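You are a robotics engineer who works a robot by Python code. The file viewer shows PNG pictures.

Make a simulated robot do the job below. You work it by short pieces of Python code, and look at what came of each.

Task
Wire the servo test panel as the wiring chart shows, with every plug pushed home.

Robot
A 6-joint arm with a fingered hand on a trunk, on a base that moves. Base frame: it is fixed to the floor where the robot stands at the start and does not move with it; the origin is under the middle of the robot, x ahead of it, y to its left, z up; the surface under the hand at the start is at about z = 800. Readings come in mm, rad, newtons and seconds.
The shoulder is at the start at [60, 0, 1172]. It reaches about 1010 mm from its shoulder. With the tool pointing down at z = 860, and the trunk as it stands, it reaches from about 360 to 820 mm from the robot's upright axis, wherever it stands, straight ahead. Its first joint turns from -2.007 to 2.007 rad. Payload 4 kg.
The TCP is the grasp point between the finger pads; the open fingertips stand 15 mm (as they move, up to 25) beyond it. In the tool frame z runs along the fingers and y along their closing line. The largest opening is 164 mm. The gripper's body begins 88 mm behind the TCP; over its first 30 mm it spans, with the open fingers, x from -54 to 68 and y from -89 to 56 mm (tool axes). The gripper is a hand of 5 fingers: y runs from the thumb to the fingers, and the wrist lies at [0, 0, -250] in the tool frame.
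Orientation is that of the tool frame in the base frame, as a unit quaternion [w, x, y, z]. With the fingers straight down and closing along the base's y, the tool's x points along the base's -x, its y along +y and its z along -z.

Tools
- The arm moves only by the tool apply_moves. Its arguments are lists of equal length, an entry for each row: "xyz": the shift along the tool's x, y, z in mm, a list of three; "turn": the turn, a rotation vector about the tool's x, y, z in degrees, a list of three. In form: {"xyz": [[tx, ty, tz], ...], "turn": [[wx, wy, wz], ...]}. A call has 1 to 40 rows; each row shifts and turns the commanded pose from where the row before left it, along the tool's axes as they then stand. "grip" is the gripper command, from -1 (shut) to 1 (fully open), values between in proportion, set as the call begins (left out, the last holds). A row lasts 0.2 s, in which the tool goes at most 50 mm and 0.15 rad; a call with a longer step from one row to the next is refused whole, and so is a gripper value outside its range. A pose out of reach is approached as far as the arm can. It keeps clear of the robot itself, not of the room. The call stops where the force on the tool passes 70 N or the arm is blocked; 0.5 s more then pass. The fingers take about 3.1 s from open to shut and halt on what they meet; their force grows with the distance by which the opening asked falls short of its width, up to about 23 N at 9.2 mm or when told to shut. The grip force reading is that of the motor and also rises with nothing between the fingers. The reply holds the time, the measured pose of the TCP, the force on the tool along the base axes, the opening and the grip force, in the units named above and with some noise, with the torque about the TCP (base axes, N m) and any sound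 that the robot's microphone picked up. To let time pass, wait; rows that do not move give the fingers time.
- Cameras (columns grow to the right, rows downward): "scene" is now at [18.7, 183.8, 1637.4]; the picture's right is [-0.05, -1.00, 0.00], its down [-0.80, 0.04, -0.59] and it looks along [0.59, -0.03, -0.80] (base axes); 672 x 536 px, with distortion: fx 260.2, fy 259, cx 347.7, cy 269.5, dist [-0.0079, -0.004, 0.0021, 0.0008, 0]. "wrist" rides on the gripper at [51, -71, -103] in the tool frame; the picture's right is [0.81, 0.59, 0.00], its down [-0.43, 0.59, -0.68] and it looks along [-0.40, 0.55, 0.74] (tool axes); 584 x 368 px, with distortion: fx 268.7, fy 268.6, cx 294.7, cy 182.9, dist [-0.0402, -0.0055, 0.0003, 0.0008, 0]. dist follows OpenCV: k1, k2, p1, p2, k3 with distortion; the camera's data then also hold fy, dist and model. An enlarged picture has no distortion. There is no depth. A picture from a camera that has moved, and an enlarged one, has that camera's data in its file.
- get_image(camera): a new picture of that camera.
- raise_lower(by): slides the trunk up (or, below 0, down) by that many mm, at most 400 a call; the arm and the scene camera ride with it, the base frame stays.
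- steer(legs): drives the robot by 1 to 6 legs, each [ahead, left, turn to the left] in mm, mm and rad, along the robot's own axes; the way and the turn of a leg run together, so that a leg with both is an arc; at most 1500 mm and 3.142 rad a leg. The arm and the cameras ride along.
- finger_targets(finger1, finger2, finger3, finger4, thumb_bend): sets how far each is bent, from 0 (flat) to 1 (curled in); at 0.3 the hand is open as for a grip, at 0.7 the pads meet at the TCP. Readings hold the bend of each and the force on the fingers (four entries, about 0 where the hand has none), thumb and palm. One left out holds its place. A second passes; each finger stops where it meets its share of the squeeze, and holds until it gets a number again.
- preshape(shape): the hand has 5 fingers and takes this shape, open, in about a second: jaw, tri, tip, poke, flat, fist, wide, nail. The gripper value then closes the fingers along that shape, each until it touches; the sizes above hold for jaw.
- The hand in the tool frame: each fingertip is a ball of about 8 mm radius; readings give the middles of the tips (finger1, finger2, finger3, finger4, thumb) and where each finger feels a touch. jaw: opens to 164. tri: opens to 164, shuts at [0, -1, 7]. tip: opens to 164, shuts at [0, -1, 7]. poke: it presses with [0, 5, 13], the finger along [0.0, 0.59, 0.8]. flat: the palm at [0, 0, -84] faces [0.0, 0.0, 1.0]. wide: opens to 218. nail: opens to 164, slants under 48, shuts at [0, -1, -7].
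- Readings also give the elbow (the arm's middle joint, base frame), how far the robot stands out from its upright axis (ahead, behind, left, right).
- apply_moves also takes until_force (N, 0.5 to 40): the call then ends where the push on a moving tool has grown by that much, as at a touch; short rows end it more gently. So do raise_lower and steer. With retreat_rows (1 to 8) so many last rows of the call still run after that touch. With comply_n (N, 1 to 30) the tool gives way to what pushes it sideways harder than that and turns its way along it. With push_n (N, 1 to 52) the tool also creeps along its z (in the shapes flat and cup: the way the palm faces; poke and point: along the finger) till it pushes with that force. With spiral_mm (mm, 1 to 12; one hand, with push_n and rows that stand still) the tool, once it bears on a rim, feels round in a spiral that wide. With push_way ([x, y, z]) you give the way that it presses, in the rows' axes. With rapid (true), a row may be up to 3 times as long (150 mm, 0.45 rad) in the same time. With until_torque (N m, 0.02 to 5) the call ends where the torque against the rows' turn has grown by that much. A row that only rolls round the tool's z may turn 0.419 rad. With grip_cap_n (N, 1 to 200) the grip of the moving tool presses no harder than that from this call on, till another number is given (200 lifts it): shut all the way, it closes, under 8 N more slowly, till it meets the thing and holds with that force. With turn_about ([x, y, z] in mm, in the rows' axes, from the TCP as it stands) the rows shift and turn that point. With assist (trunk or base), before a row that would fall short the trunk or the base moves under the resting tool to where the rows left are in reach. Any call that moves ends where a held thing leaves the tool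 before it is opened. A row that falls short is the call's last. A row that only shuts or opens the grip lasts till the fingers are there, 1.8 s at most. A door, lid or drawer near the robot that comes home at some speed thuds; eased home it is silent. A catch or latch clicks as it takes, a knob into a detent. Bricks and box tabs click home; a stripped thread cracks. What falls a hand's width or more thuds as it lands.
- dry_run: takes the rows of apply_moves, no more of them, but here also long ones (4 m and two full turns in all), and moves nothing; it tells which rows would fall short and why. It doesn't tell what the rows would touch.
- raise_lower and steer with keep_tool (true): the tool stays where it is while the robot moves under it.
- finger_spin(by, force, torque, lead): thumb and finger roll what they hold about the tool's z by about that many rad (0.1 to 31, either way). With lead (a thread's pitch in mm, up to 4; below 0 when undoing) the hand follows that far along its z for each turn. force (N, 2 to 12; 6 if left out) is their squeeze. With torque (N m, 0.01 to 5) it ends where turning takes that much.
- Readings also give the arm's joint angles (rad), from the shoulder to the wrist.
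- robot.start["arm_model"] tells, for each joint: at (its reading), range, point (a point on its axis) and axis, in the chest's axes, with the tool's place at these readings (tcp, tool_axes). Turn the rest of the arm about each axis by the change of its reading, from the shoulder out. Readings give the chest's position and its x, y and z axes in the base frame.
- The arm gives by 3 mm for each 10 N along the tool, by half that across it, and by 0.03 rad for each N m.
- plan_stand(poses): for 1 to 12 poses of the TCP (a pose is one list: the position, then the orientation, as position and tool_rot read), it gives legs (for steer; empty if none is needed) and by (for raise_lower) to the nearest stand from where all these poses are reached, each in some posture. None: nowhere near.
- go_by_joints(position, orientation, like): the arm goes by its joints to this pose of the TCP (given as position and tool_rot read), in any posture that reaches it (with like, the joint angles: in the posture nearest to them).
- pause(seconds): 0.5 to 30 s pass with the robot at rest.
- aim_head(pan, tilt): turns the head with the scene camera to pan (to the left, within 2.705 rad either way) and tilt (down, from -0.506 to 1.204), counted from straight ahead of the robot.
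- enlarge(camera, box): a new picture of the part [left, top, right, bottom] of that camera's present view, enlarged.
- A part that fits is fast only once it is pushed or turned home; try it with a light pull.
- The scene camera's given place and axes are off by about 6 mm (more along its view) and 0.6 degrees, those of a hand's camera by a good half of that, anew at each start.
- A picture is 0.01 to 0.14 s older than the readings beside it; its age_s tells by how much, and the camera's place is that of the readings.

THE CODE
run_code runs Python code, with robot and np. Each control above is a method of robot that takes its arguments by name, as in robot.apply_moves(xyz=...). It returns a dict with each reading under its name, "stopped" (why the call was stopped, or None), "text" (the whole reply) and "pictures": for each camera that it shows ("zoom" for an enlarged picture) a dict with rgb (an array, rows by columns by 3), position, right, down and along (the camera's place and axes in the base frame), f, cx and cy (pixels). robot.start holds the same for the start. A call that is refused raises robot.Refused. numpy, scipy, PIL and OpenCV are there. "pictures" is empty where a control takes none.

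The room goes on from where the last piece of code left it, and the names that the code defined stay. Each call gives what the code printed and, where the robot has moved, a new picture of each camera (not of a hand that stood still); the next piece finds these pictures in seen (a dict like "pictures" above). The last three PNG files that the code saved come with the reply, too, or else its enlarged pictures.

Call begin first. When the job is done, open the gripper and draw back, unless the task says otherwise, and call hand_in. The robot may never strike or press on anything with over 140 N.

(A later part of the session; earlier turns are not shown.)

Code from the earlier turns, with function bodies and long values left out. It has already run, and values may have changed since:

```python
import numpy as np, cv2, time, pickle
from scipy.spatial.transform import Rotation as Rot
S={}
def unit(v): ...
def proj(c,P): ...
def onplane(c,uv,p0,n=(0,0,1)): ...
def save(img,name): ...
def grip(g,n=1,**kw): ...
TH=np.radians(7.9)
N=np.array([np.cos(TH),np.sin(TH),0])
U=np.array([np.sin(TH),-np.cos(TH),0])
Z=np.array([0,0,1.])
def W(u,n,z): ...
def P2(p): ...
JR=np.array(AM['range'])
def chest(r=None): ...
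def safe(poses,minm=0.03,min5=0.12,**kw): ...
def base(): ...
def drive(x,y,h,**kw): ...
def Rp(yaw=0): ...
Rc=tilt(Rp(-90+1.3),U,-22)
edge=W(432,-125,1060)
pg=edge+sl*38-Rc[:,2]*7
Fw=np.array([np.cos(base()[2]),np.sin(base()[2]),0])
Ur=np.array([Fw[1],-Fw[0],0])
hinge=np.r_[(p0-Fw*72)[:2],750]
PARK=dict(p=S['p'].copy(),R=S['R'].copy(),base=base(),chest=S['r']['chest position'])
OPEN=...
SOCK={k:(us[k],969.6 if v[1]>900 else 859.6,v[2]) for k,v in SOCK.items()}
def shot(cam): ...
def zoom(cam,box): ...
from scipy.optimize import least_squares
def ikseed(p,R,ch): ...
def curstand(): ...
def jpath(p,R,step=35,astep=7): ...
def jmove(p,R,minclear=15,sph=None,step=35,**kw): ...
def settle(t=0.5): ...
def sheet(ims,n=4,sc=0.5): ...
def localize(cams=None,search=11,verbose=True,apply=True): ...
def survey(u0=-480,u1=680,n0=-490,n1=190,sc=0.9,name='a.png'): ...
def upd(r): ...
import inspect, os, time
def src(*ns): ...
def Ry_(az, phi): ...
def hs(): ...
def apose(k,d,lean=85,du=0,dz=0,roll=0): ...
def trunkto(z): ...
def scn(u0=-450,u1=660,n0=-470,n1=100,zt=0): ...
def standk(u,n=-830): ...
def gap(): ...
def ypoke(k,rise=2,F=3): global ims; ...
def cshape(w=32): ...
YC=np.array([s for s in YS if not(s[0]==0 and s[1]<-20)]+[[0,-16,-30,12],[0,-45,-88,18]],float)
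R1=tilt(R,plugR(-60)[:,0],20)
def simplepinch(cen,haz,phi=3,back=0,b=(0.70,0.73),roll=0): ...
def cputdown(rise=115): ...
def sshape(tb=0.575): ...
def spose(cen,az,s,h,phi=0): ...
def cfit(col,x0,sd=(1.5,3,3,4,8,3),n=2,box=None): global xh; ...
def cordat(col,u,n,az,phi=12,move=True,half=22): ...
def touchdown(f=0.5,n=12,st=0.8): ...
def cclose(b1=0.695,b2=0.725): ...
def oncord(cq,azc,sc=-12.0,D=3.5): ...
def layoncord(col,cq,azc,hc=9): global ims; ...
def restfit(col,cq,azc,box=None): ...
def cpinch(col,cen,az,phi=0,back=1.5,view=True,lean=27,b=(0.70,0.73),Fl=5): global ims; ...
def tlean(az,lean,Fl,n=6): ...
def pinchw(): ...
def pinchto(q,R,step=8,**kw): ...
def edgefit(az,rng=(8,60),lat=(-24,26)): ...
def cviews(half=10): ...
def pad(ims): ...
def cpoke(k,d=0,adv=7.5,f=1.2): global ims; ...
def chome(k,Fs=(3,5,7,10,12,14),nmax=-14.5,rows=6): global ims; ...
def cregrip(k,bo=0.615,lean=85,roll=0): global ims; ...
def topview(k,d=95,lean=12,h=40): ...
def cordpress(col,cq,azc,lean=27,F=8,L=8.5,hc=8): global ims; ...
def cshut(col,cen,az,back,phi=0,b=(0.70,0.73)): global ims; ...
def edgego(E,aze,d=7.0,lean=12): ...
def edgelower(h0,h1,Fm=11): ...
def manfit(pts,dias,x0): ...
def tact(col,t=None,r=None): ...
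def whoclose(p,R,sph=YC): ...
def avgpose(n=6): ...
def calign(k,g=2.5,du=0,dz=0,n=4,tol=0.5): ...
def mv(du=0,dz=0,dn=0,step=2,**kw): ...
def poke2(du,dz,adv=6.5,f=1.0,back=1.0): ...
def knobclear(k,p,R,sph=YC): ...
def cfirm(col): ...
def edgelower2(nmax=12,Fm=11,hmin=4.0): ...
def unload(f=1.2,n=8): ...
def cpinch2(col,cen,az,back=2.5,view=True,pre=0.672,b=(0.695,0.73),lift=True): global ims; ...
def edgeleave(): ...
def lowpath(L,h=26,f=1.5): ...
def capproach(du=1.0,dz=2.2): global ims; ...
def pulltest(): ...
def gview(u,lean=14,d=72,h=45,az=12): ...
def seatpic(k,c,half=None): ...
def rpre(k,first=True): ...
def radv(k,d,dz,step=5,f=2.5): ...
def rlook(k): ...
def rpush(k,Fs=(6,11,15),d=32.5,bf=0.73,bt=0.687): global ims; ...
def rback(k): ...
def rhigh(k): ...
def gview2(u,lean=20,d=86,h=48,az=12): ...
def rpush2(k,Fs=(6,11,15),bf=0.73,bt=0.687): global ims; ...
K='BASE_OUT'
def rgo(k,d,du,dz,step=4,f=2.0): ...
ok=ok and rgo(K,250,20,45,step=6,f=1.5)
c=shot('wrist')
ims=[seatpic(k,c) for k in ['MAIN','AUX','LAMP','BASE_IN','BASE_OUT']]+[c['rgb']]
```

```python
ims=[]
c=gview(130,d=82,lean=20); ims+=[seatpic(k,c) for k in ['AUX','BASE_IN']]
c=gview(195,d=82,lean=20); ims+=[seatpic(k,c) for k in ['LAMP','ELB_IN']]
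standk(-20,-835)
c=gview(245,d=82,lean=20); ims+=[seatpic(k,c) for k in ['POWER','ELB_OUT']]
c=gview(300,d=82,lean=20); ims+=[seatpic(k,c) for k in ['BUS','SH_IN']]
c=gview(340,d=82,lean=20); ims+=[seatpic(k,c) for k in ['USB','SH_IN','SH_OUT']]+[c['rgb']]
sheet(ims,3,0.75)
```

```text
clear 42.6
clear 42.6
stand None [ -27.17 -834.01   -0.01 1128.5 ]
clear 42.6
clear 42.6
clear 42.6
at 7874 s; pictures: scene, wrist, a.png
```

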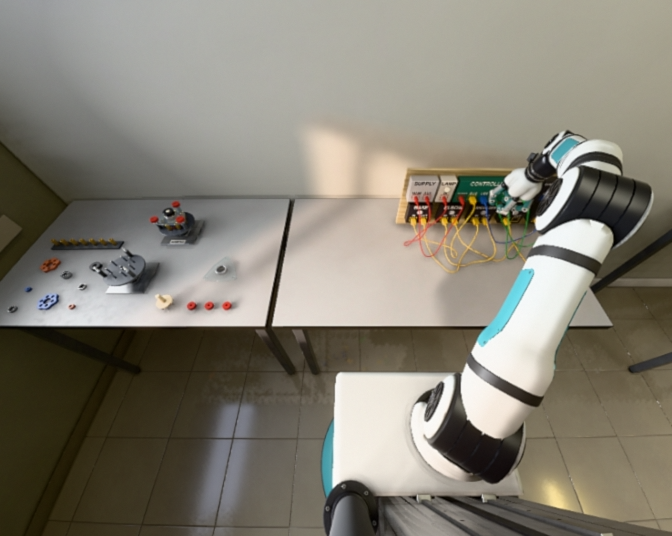

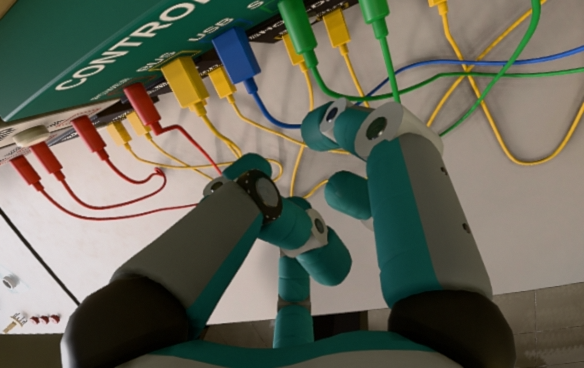

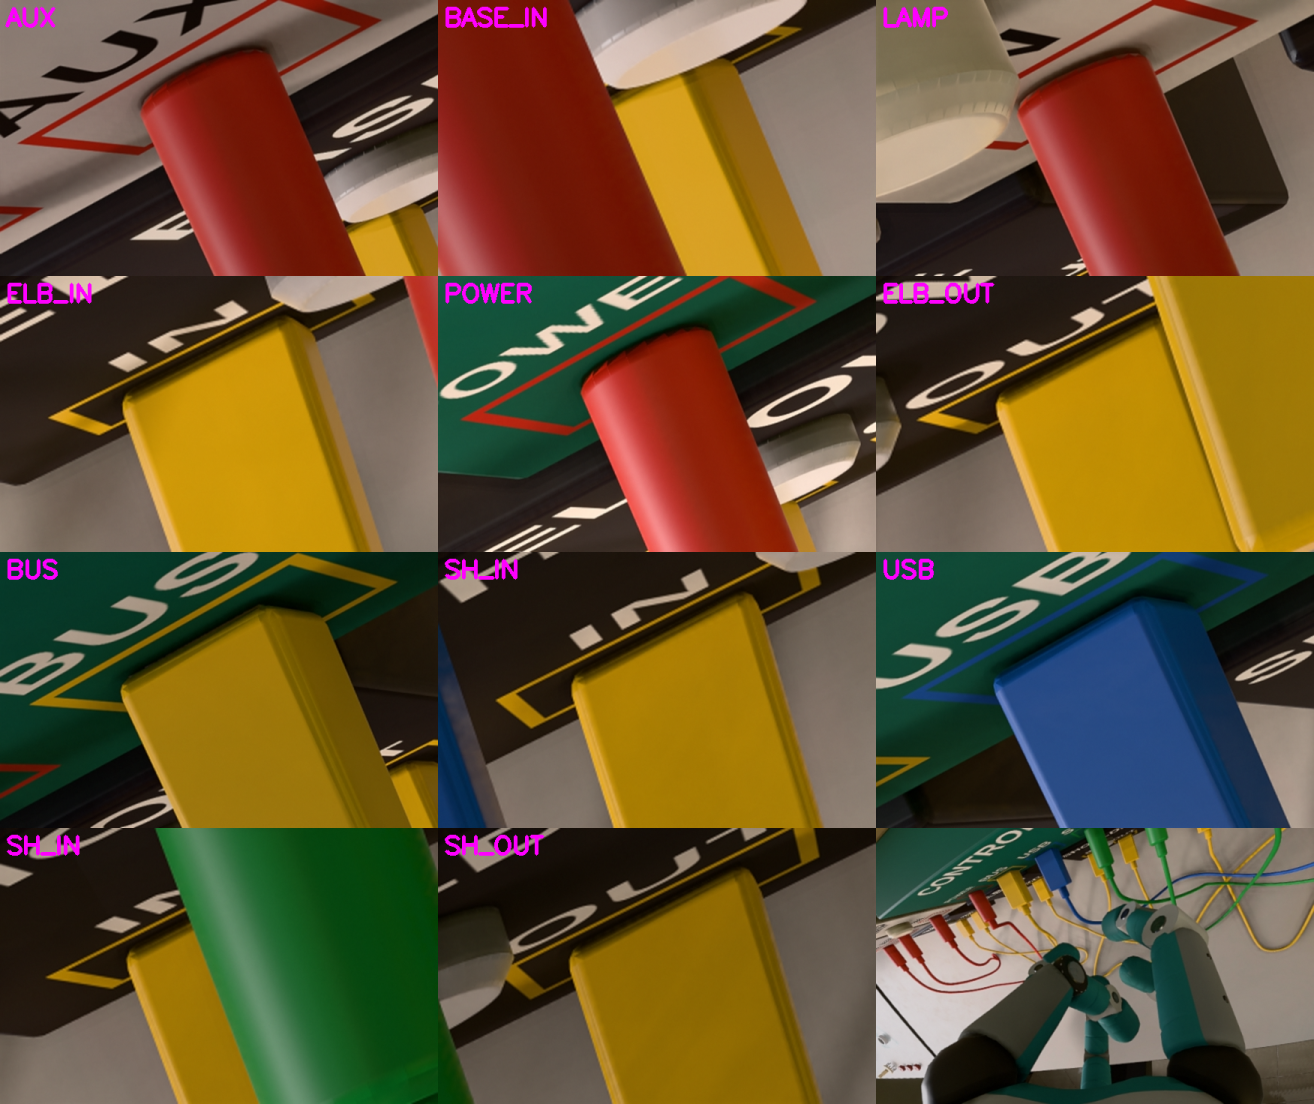

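```python
ims=[]
standk(140,-835)
c=gview(380,d=82,lean=20); ims+=[seatpic(k,c) for k in ['STOP']]
c=gview(420,d=82,lean=20); ims+=[seatpic(k,c) for k in ['TOUCH','GRIP_IN']]
c=gview(488,d=82,lean=20); ims+=[seatpic(k,c) for k in ['PAD']]
standk(300,-835)
c=gview(565,d=82,lean=20); ims+=[seatpic(k,c) for k in ['CAM','WR_IN','WR_OUT']]
c=gview(648,d=86,lean=20); ims+=[seatpic(k,c) for k in ['SW']]+[c['rgb']]
sheet(ims,3,0.75)
```

```text
stand None [ 141.21 -834.73   -0.   1128.9 ]
clear 42.6
clear 42.6
clear 42.6
stand None [ 298.54 -842.06    0.   1128.2 ]
clear 42.6
clear 48.2
at 7892 s; pictures: scene, wrist, a.png
```

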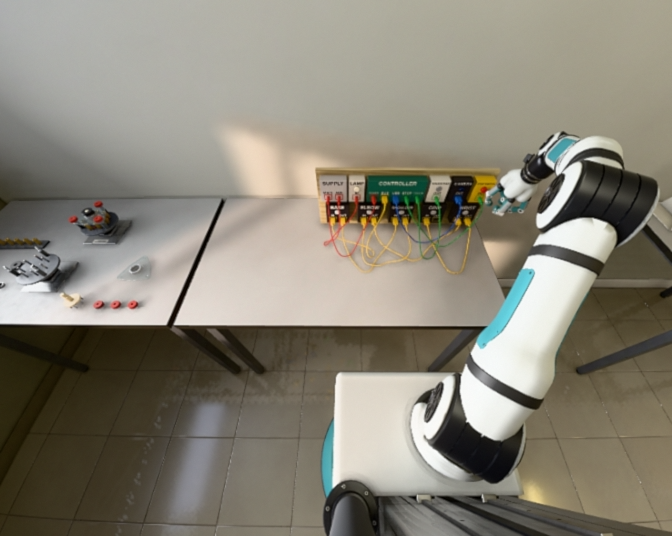

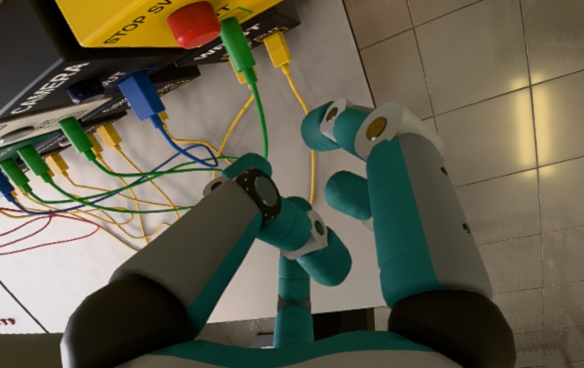

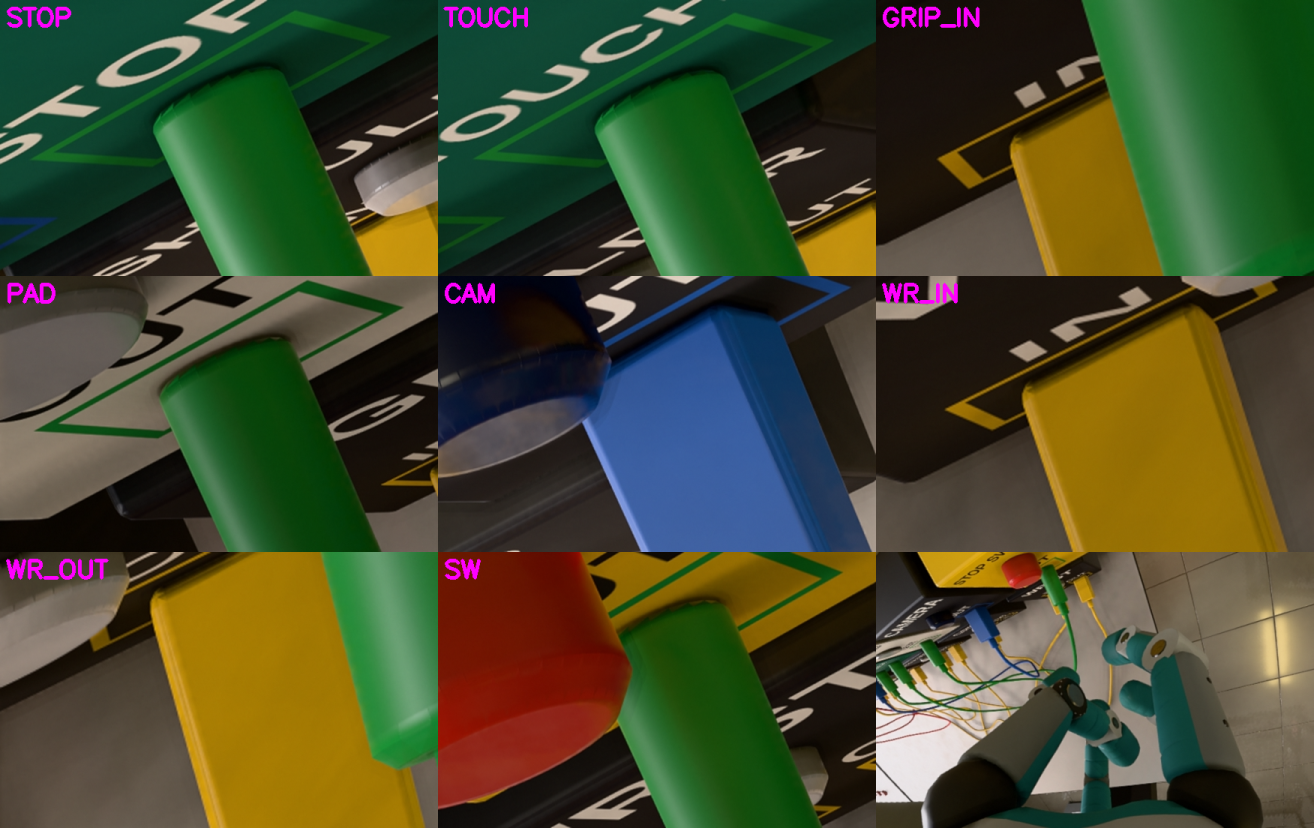

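```python
ims=[seatpic('WR_OUT',shot('wrist'))]
c=gview(475,d=84,lean=20); ims+=[seatpic(k,c) for k in ['GRIP_IN']]
jmove(W(400,-220,1040),Ry_(12,20),sph=YC)
standk(100,-835)
jmove(W(150,-220,1040),Ry_(12,20),sph=YC)
standk(-160,-835)
c=gview(52,d=84,lean=22); ims+=[seatpic(k,c) for k in ['BASE_IN']]
c=gview(72,d=84,lean=22); ims+=[seatpic(k,c) for k in ['BASE_IN']]
sheet(ims,2,1.0)
```

```text
clear 44.6
stand None [ 101.51 -826.96   -0.01 1128.2 ]
stand None [-165.66 -839.05    0.   1129.  ]
clear 46.2
clear 46.2
at 7915 s; pictures: scene, wrist, a.png
```

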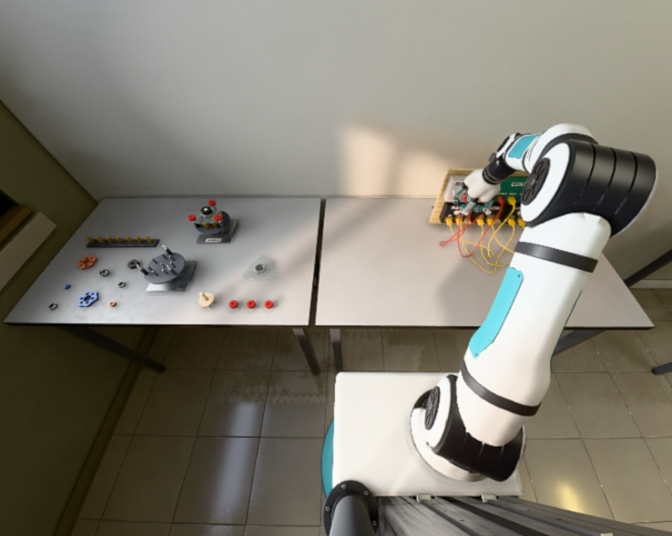

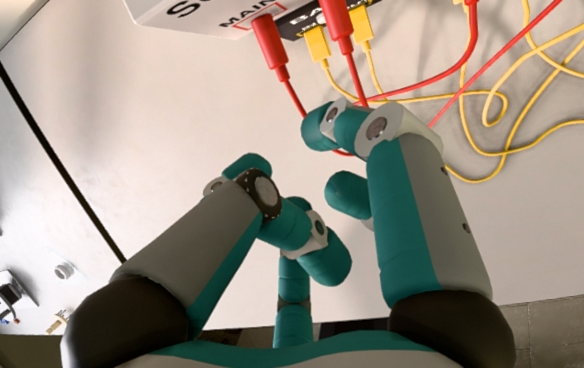

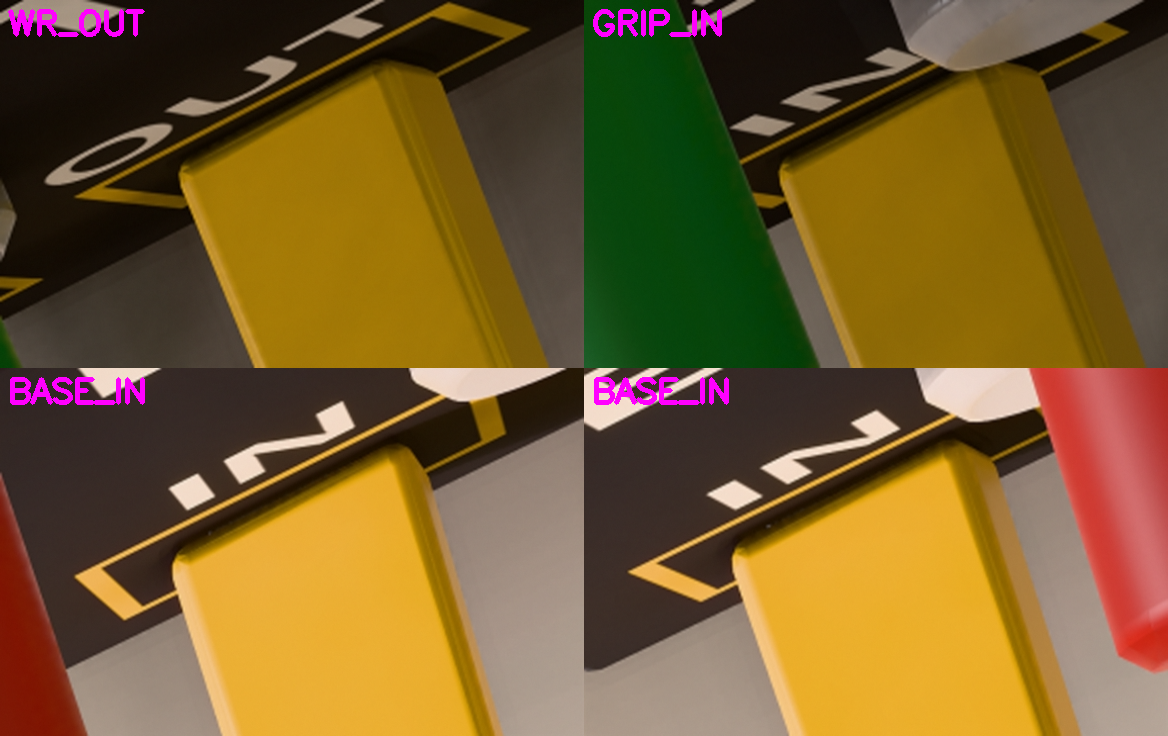

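```python
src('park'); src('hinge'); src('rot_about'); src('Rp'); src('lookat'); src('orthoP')
jmove(W(60,-300,1100),Ry_(12,20),sph=YC)
print(S['r']['joint angles'],curstand())
import os; print([f for f in os.listdir('.')][:100])
```

```text
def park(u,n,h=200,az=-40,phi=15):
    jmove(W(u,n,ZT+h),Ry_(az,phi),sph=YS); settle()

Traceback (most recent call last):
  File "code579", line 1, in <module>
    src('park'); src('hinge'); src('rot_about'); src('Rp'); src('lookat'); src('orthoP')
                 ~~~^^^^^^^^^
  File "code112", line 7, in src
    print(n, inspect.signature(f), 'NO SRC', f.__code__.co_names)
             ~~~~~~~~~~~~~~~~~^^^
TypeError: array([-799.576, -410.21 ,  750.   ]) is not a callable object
at 7915 s; pictures: none, as the robot has not moved
```

```python
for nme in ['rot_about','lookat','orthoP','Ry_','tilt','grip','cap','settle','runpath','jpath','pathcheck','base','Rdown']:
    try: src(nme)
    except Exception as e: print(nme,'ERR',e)
print('hinge',hinge,'Rp',Rp,'Rc',Rc,'pg',pg,'edge',edge,'Fw',Fw,'Ur',Ur,'R1',R1)
jmove(W(60,-300,1100),Ry_(12,20),sph=YC)
print(S['r']['joint angles'],curstand())
import os; print([f for f in os.listdir('.')][:100])
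```

```text
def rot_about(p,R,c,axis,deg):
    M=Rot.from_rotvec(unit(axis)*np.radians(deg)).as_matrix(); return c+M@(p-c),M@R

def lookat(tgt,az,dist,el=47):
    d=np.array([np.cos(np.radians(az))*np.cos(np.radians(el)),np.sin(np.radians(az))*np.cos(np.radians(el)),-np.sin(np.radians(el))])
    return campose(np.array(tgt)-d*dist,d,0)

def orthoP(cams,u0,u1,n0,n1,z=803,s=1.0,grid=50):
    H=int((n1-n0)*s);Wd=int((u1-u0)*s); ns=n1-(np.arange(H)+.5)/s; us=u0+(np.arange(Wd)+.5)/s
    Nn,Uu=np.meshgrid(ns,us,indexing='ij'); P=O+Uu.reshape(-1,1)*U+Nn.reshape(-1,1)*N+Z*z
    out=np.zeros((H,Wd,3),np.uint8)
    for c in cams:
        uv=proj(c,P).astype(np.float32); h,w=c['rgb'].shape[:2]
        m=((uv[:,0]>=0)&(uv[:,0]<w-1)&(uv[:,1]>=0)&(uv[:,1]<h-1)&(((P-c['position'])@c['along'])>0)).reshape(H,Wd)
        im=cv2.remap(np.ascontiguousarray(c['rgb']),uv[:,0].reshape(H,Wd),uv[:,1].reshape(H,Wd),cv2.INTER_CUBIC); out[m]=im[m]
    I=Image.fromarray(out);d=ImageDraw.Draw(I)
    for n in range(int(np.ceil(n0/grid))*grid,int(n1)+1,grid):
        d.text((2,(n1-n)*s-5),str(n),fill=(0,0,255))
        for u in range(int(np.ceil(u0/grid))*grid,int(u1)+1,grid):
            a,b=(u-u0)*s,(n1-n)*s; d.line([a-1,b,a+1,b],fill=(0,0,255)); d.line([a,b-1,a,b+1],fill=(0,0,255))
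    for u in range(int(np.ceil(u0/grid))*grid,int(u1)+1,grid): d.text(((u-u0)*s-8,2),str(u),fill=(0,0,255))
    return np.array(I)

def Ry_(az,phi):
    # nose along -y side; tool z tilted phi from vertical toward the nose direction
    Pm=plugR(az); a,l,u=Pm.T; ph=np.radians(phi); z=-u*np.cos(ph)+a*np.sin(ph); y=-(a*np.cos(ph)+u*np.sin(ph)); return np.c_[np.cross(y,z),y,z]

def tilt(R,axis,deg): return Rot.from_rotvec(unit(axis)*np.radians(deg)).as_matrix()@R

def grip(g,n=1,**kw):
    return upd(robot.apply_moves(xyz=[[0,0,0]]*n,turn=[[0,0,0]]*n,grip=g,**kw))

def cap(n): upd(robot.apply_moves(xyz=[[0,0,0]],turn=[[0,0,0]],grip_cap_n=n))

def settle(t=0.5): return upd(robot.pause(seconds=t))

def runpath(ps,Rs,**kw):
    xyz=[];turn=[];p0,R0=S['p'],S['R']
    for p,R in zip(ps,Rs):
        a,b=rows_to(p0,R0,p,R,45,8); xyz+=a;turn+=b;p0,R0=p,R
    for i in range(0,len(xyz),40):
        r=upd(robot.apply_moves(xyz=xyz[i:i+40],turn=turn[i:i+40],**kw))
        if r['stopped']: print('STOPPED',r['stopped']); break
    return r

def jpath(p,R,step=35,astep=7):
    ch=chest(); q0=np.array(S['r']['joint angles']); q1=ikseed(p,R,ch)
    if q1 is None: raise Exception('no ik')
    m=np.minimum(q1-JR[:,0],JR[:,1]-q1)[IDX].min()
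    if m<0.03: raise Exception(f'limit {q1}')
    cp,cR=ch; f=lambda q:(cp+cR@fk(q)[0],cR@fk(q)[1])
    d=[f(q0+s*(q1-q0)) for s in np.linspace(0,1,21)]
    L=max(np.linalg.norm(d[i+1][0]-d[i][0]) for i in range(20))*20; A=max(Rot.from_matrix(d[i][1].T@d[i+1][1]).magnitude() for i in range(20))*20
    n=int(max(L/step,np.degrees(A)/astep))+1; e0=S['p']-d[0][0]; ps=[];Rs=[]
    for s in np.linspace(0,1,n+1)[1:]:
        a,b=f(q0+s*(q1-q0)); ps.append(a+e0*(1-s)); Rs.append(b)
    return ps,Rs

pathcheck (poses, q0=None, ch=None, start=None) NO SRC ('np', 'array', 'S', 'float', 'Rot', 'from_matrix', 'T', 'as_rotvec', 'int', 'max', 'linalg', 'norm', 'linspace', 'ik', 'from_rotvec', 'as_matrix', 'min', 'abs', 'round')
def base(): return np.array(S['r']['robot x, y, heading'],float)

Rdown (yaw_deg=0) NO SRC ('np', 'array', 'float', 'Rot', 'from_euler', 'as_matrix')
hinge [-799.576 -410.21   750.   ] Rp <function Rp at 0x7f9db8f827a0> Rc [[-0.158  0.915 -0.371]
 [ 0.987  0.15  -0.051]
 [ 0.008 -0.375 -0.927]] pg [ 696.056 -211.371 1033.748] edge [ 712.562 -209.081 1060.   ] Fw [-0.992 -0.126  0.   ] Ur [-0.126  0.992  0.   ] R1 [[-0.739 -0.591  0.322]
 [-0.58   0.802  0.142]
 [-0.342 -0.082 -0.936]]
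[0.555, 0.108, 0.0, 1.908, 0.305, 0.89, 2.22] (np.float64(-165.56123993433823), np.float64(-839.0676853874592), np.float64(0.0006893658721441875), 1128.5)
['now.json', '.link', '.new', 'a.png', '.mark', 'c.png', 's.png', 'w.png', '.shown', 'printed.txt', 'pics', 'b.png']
at 7916 s; pictures: scene, wrist
```

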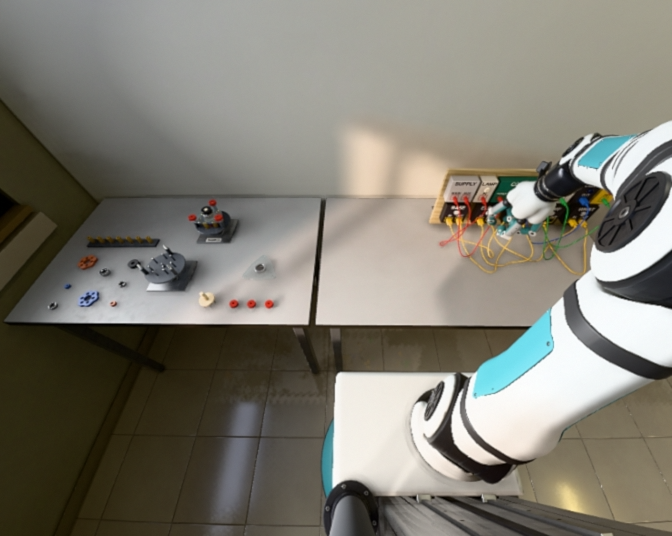

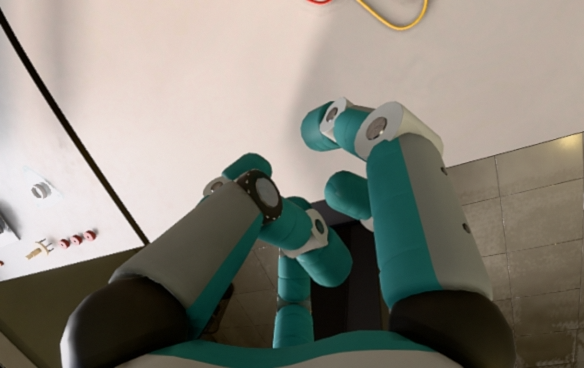

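```python
jmove(W(40,-330,1120),Ry_(0,10),sph=YC)
standk(200,-860); standk(400,-860)
cams=survey(100,700,-480,0,name='a.png') if False else None
import inspect
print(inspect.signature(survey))
print(P2(pg),P2(edge),S['r']['joint angles'])
st0=robot.start['pictures']['scene']; 
save(cv2.resize(np.ascontiguousarray(st0['rgb']),(1344,1072),interpolation=cv2.INTER_CUBIC),'b.png')
save(scn(100,680,-470,0,260),'s.png')
```

```text
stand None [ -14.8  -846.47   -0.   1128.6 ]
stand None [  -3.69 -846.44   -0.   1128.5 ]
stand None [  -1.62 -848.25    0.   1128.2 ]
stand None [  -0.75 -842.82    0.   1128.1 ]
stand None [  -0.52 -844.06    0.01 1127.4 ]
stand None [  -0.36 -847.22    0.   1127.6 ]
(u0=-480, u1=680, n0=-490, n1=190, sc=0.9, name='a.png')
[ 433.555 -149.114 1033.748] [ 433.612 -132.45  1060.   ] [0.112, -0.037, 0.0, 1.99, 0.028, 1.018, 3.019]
at 7926 s; pictures: scene, wrist, b.png, s.png
```

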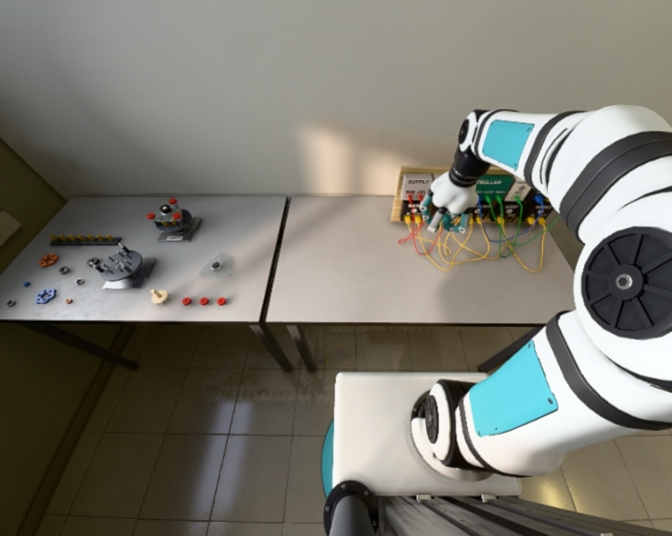

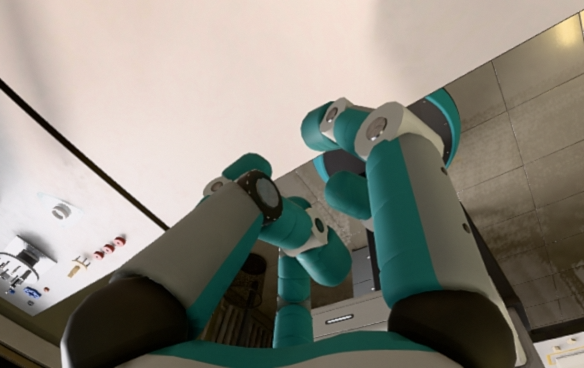

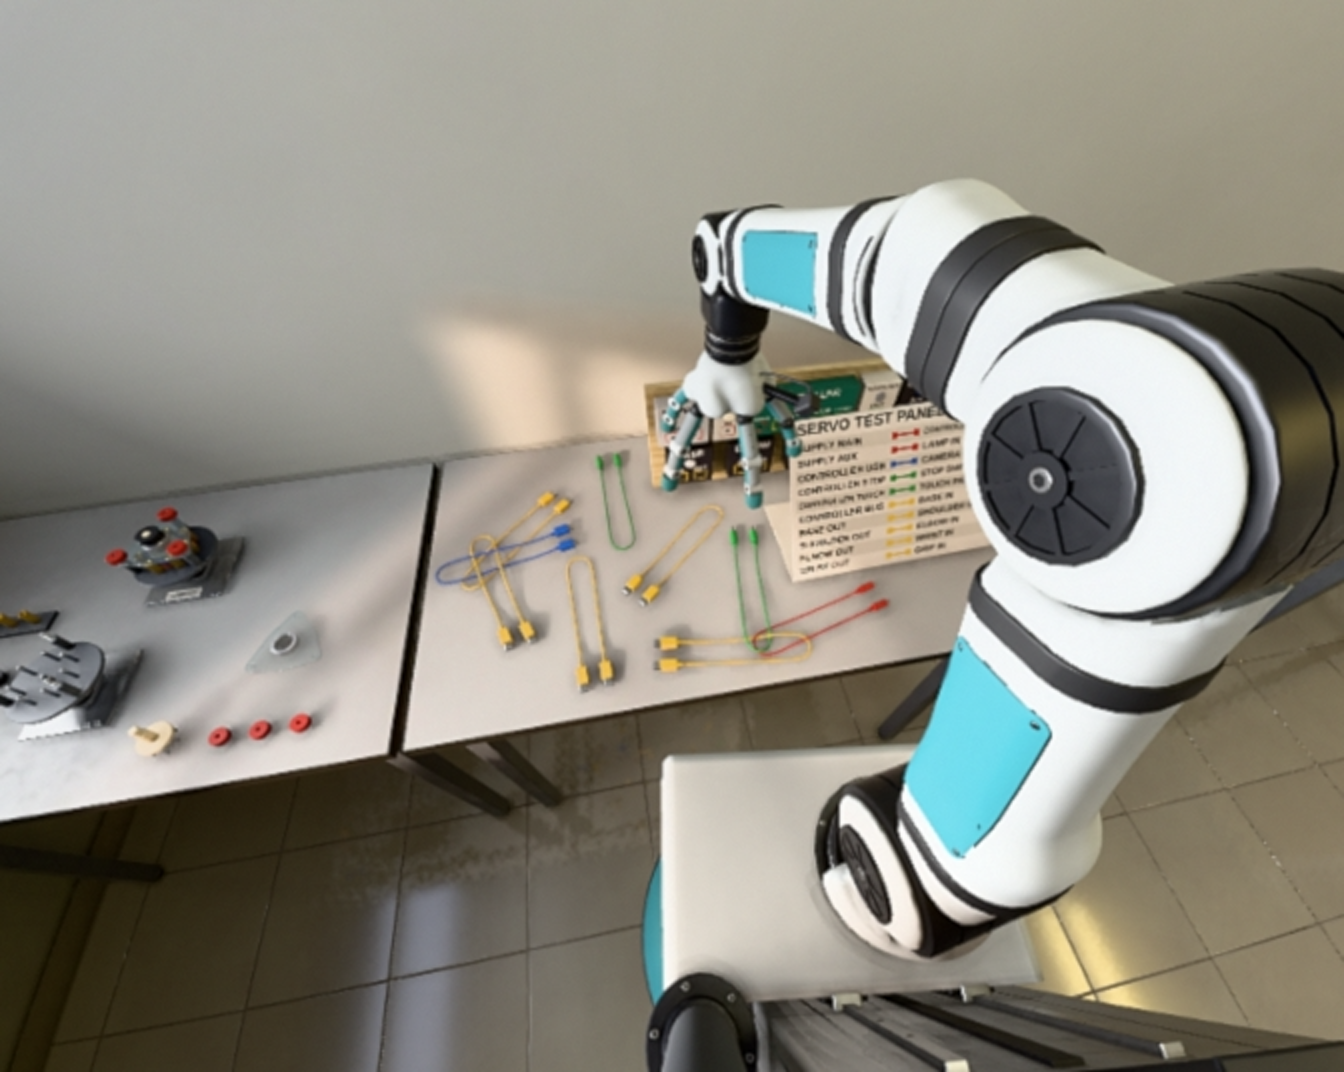

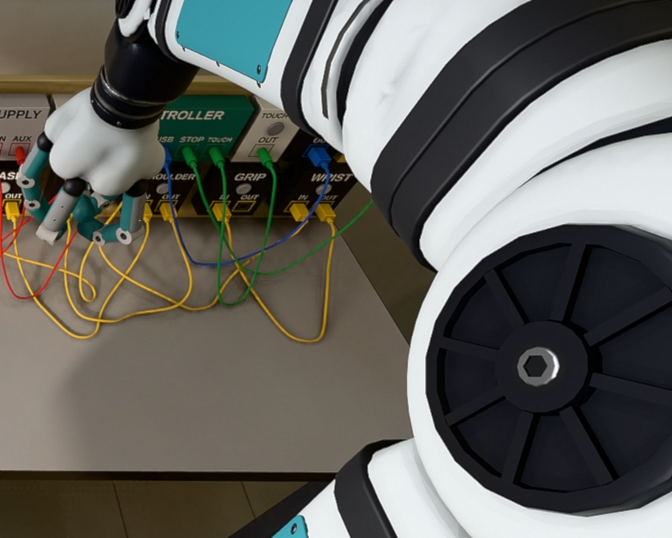

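```python
print(P2(np.r_[PARK['base'][:2],0]),TH,base())
r=upd(robot.raise_lower(by=272.0)); print(r['stopped'],curstand(),P2(S['p']))
# tool pose relative to base at PARK
def relpose(p,R,b0,b1):
    M=Rot.from_euler('z',b1[2]-b0[2]).as_matrix(); return np.r_[b1[:2],0]+M@(p-np.r_[b0[:2],0]),M@R
pp_,RR_=relpose(PARK['p'],PARK['R'],PARK['base'],base()); print(P2(pp_),RR_.round(2))
tg=W(P2(pp_)[0],-290,1300)
q=ikseed(tg,RR_,chest()); print(q,S['r']['joint angles'])
ps,Rs=jpath(tg,RR_); print(np.round([P2(p) for p in ps]))
```

```text
[  429.641 -1107.674     0.   ] 0.1413106341278558 [-56.2   119.9     0.143]
None (np.float64(-0.4752344664714511), np.float64(-847.3005948770304), np.float64(0.0016893658721441884), 1401.7) [  45.056 -329.148 1392.2  ]
[   0.657 -162.406  983.2  ] [[-0.17  0.93 -0.33]
 [ 0.99  0.16 -0.06]
 [ 0.   -0.34 -0.94]]
[-0.005  0.506  0.     1.555 -0.008  1.422 -0.023] [0.112, -0.035, 0.0, 1.993, 0.028, 1.014, 3.019]
Traceback (most recent call last):
  File "code582", line 9, in <module>
    ps,Rs=jpath(tg,RR_); print(np.round([P2(p) for p in ps]))
          ~~~~~^^^^^^^^
  File "code45", line 14, in jpath
    if m<0.03: raise Exception(f'limit {q1}')
               ^^^^^^^^^^^^^^^^^^^^^^^^^^^^^^
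Exception: limit [-0.005  0.506  0.     1.555 -0.008  1.422 -0.023]
at 7929 s; pictures: scene, wrist
```

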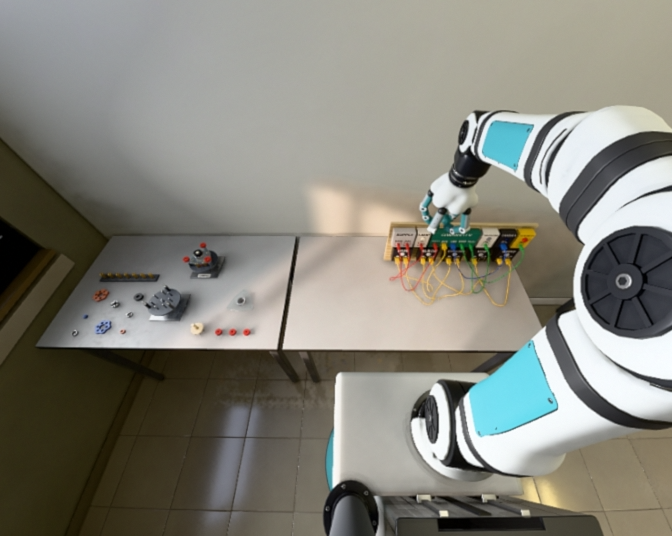

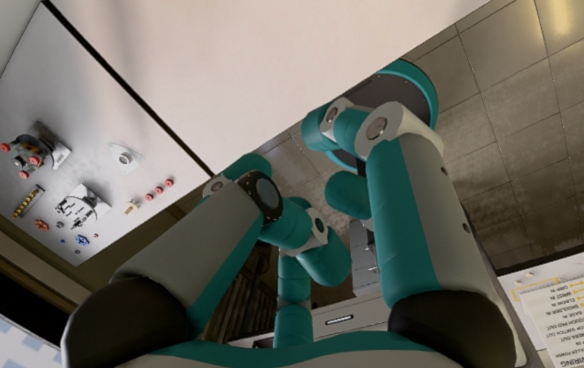

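```python
print(JR)
Rd=np.c_[-U,N,-Z]; print(np.linalg.det(Rd))
tg=W(0,-270,1290)
print(ikseed(tg,Rd,chest()))
ps,Rs=jpath(tg,Rd); print(np.round([P2(p) for p in ps])[::4])
r=jmove(tg,Rd,sph=OPEN); settle(); print(P2(S['p']),S['r']['joint angles'])
r=upd(robot.aim_head(pan=-2.0,tilt=0.75)); save(shot('scene')['rgb'],'s.png')
```

```text
[[-1.955  1.955]
 [-0.314  2.705]
 [ 0.     0.   ]
 [ 0.035  2.566]
 [-2.862  2.862]
 [-1.414  1.414]
 [-3.002  3.002]]
1.0
[-0.002  0.337  0.     1.796 -0.001  1.009  0.004]
[[  44. -326. 1389.]
 [  38. -316. 1375.]
 [  31. -306. 1361.]
 [  24. -296. 1346.]
 [  17. -287. 1329.]
 [  10. -279. 1312.]
 [   2. -272. 1295.]]
[  -0.121 -270.4   1291.1  ] [0.0, 0.326, 0.0, 1.801, -0.002, 1.012, 0.002]
at 7938 s; pictures: scene, wrist, s.png
```

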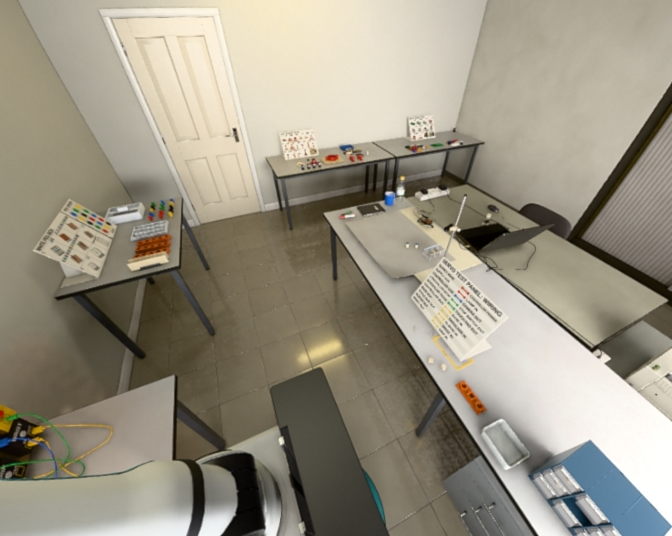

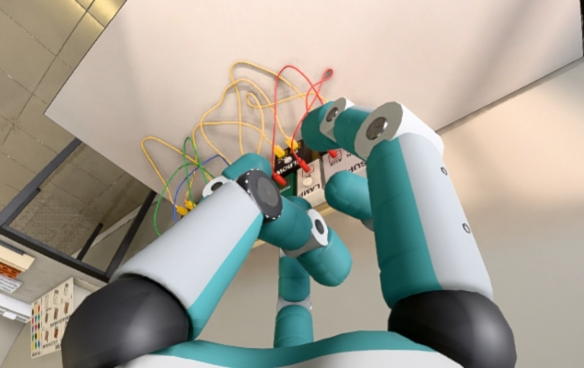

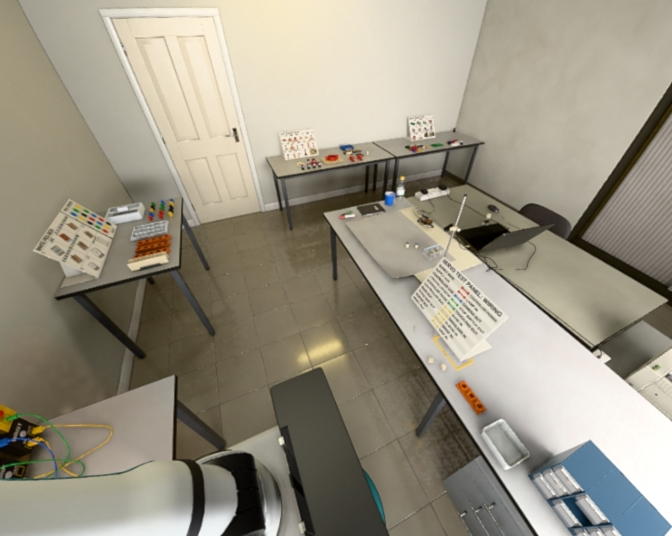

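```python
c=shot('scene'); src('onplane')
for uv in [(445,260),(437,345),(325,212),(463,360),(412,298)]:
    p=onplane(c,*uv,750) if True else None
    print(uv,P2(p).round(),np.linalg.norm(p[:2]-PARK['base'][:2]).round())
print(P2(onplane(c,180,268,780)).round(),P2(onplane(c,55,297,780)).round())
```

```text
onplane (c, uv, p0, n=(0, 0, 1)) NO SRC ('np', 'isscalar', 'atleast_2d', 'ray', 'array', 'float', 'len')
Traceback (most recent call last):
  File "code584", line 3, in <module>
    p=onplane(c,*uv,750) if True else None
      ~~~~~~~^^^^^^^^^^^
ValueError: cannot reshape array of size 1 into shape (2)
at 7938 s; pictures: none, as the robot has not moved
```

```python
for uv in [(445,260),(437,345),(325,212),(463,360),(412,298)]:
    p=np.ravel(onplane(c,uv,750))
    print(uv,P2(p).round(),np.linalg.norm(p[:2]-PARK['base'][:2]).round())
print(P2(np.ravel(onplane(c,(180,268),780))).round(),P2(np.ravel(onplane(c,(55,297),780))).round())
save(zoom('scene',[380,180,540,400])['rgb'],'s.png')
```

```text
(445, 260) [  814. -2074.   750.] 1040.0
(437, 345) [  326. -1616.   750.] 519.0
(325, 212) [ 1723. -1568.   750.] 1373.0
(463, 360) [  213. -1676.   750.] 608.0
(412, 298) [  628. -1680.   750.] 606.0
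[1420. -480.  780.] [1455.  175.  780.]
at 7938 s; pictures: s.png
```

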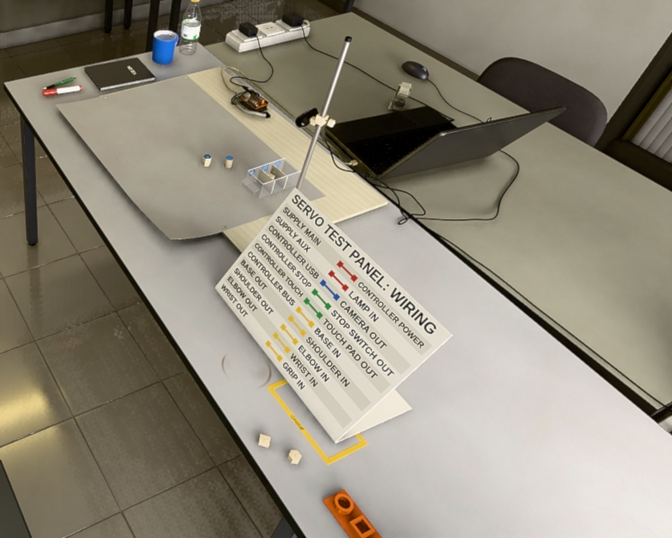

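```python
upd(robot.aim_head(pan=0.0,tilt=0.85))
r=drive(PARK['base'][0],PARK['base'][1],base()[2]); print(r['stopped'],base())
dh=(PARK['base'][2]-base()[2]); print(dh)
r=upd(robot.steer(legs=[[0,0,float(dh/2)]])); print(r['stopped'],base())
if not r['stopped']:
    r=upd(robot.steer(legs=[[0,0,float(dh/2)]])); print(r['stopped'],base(),S['p'])
```

```text
None [-253.    -345.       0.138]
-3.153
None [-253.1   -337.3     -1.437]
None [-254.1  -344.6    -3.02] [-824.3 -409.8 1291.2]
at 7952 s; pictures: scene, wrist
```

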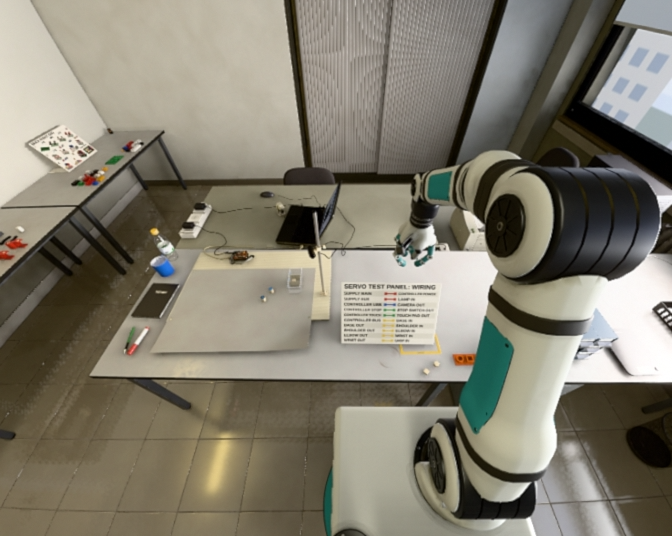

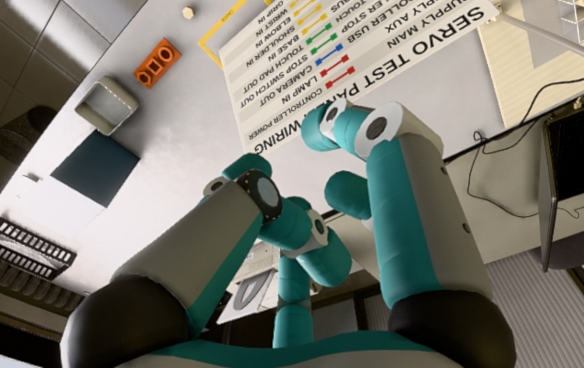

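```python
upd(robot.preshape(shape='tip')); grip(-0.39,n=1,grip_cap_n=200); settle(1.0); print(S['r']['opening'] if 'opening' in S['r'] else [k for k in S['r']],hs())
c=shot('scene'); z=zoom('scene',[328,262,452,361]); CZ=z
# expected corners from the parking record
Fw_=np.array([PARK['R'][0,1],PARK['R'][1,1],0]); Fw_=unit(Fw_); Ur_=np.cross(Fw_,Z)
print(Fw_,Ur_,hinge)
im=np.ascontiguousarray(z['rgb']).copy()
for s_ in(-1,1):
    for P in [hinge+Ur_*210*s_, hinge+Ur_*210*s_+Fw_*150+Z*260]:
        uv=proj(z,P); cv2.circle(im,(int(uv[0]),int(uv[1])),4,(255,0,255),1); print(np.round(uv))
save(cv2.resize(im,None,fx=2,fy=2,interpolation=cv2.INTER_CUBIC),'s.png')
```

```text
['stopped', 'text', 'time', 'position', 'tool_rot', 'ft_force', 'mean force', 'wrist_torque', 'width', 'grip_force', 'shape', 'bend', 'finger forces', 'fingertips', 'joint angles', 'elbow', 'trunk travel left (down, up)', 'robot x, y, heading', 'stands out', 'chest position', 'chest axes', 'head pan, tilt', 'stops so far', 'pictures'] b[0.0, 0.58, 0.58, 0.0, 0.58] f[0.0, 0.0, 0.1, 0.0, 0.0] tips[[112.6, -36.5, -10.3], [19.0, 25.8, 5.7], [-19.6, 27.6, 5.6], [-112.9, -35.9, -10.2], [-0.3, -33.2, 6.9]] touch[None, None, None, None, None]
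[-0.988 -0.156  0.   ] [-0.156  0.988  0.   ] [-799.576 -410.21   750.   ]
[ 76. 456.]
[ 67. 127.]
[569. 439.]
[603. 111.]
at 7958 s; pictures: scene, wrist, s.png
```

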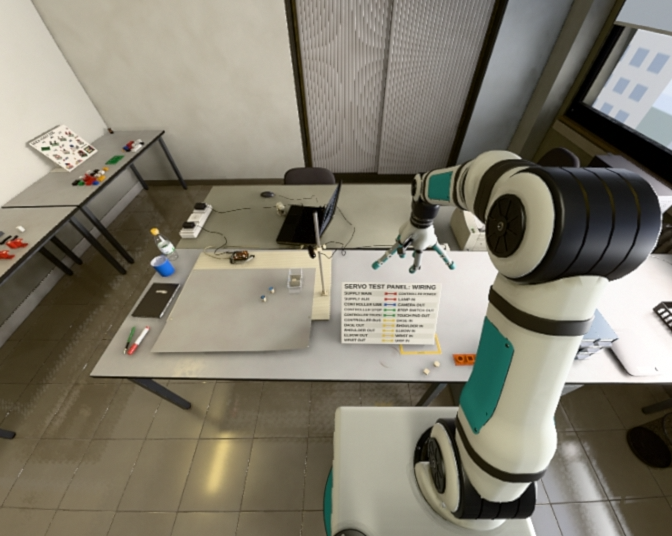

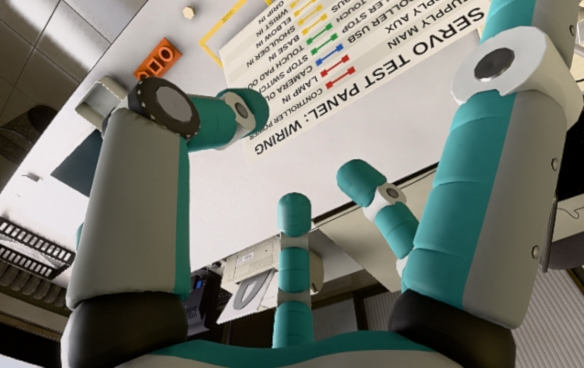

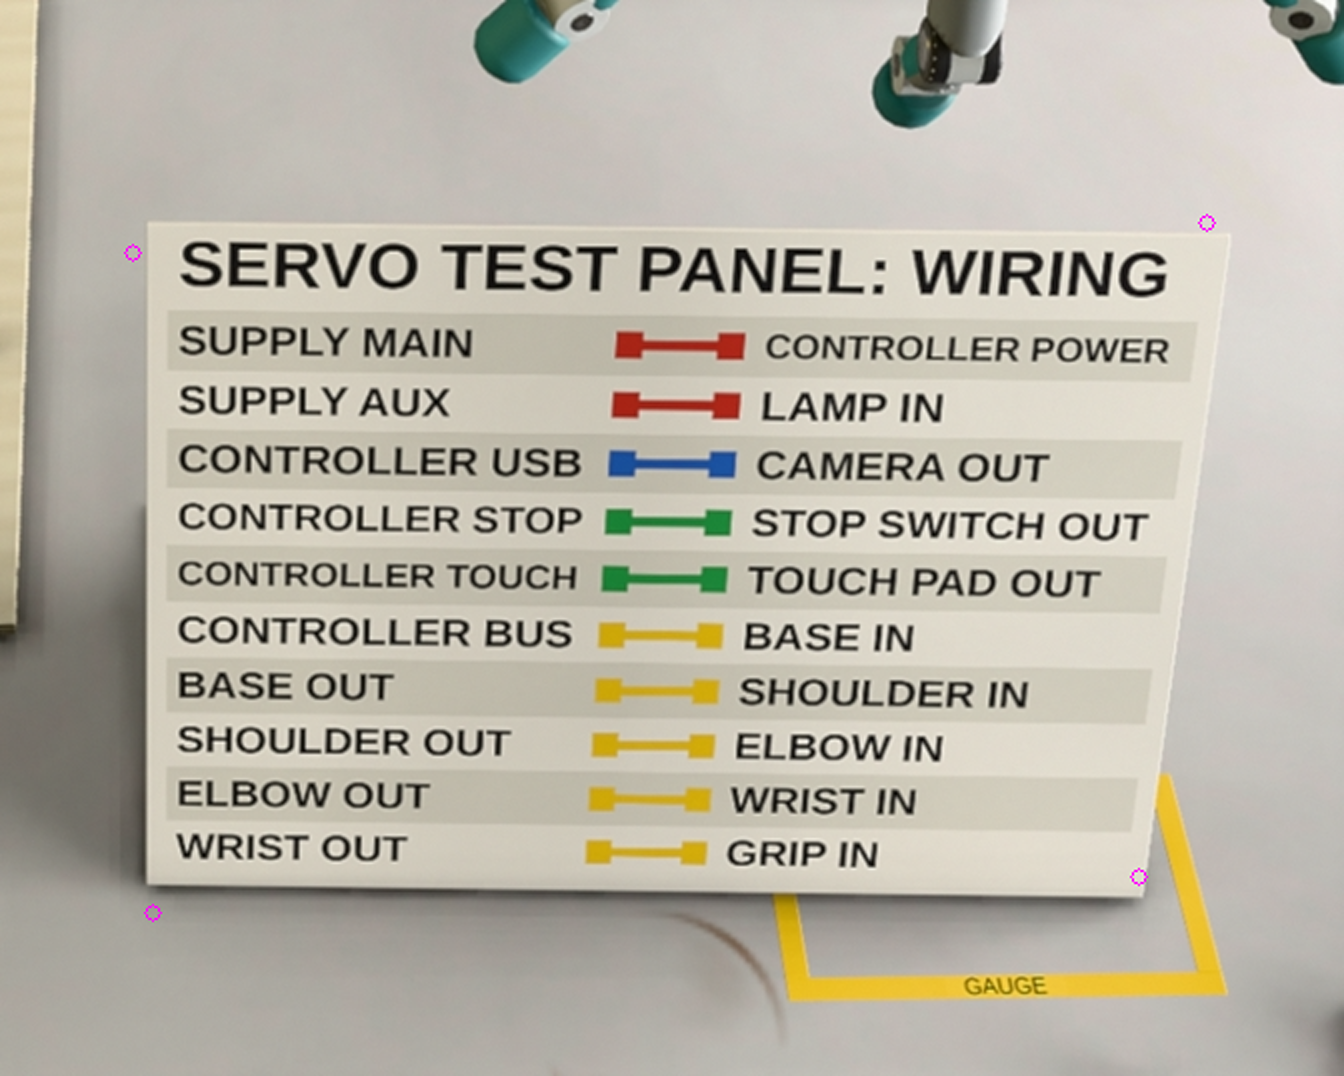

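```python
z=CZ
uvs=np.array([(148,222),(1230,234),(147,884),(1143,897)])/2-0.25
def chartpts(x,z0,w=420,dp=150,h=260):
    F=np.array([np.cos(x[2]),np.sin(x[2]),0]); Rr=np.cross(F,Z); b=np.r_[x[:2],z0]
    return np.array([b-Rr*w/2+F*dp+Z*h,b+Rr*w/2+F*dp+Z*h,b-Rr*w/2,b+Rr*w/2])
s_=least_squares(lambda x:(proj(z,chartpts(x,752,x[3],x[4],258))-uvs).ravel(),[-800,-410,-3.02,420,150]); print(s_.x,np.abs(s_.fun).max())
xc=s_.x; top=chartpts(xc,752,xc[3],xc[4],258)[:2].mean(0); print('top mid',top,'PARK p',PARK['p'])
Fw_=np.array([np.cos(xc[2]),np.sin(xc[2]),0]); Ur_=np.cross(Fw_,Z)
print('grip rel top: fwd',(PARK['p']-top)@Fw_,'right',(PARK['p']-top)@Ur_,'z',(PARK['p']-top)[2],' orig',P2(pg)-P2(edge))
# start picture: original place
st0=robot.start['pictures']['scene']
for nm_,uv,zz_ in [('BL',(795/2,582/2),802),('TL',(792/2,417/2),1060),('footL',(763/2,508/2),802)]:
    print(nm_,P2(np.ravel(onplane(st0,uv,zz_))).round())
```

```text
[-800.816 -411.957   -3.036  421.845  153.459] 0.5411370345858586
top mid [-953.425 -428.093 1010.   ] PARK p [-933.2 -426.7  983.2]
grip rel top: fwd -20.25886961089249 right -0.7411930104458804 z -26.799999999999955  orig [ -0.057 -16.664 -26.252]
BL [ 229. -293.  802.]
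TL [ 234. -126. 1060.]
footL [ 218. -106.  802.]
at 7958 s; pictures: none, as the robot has not moved
```

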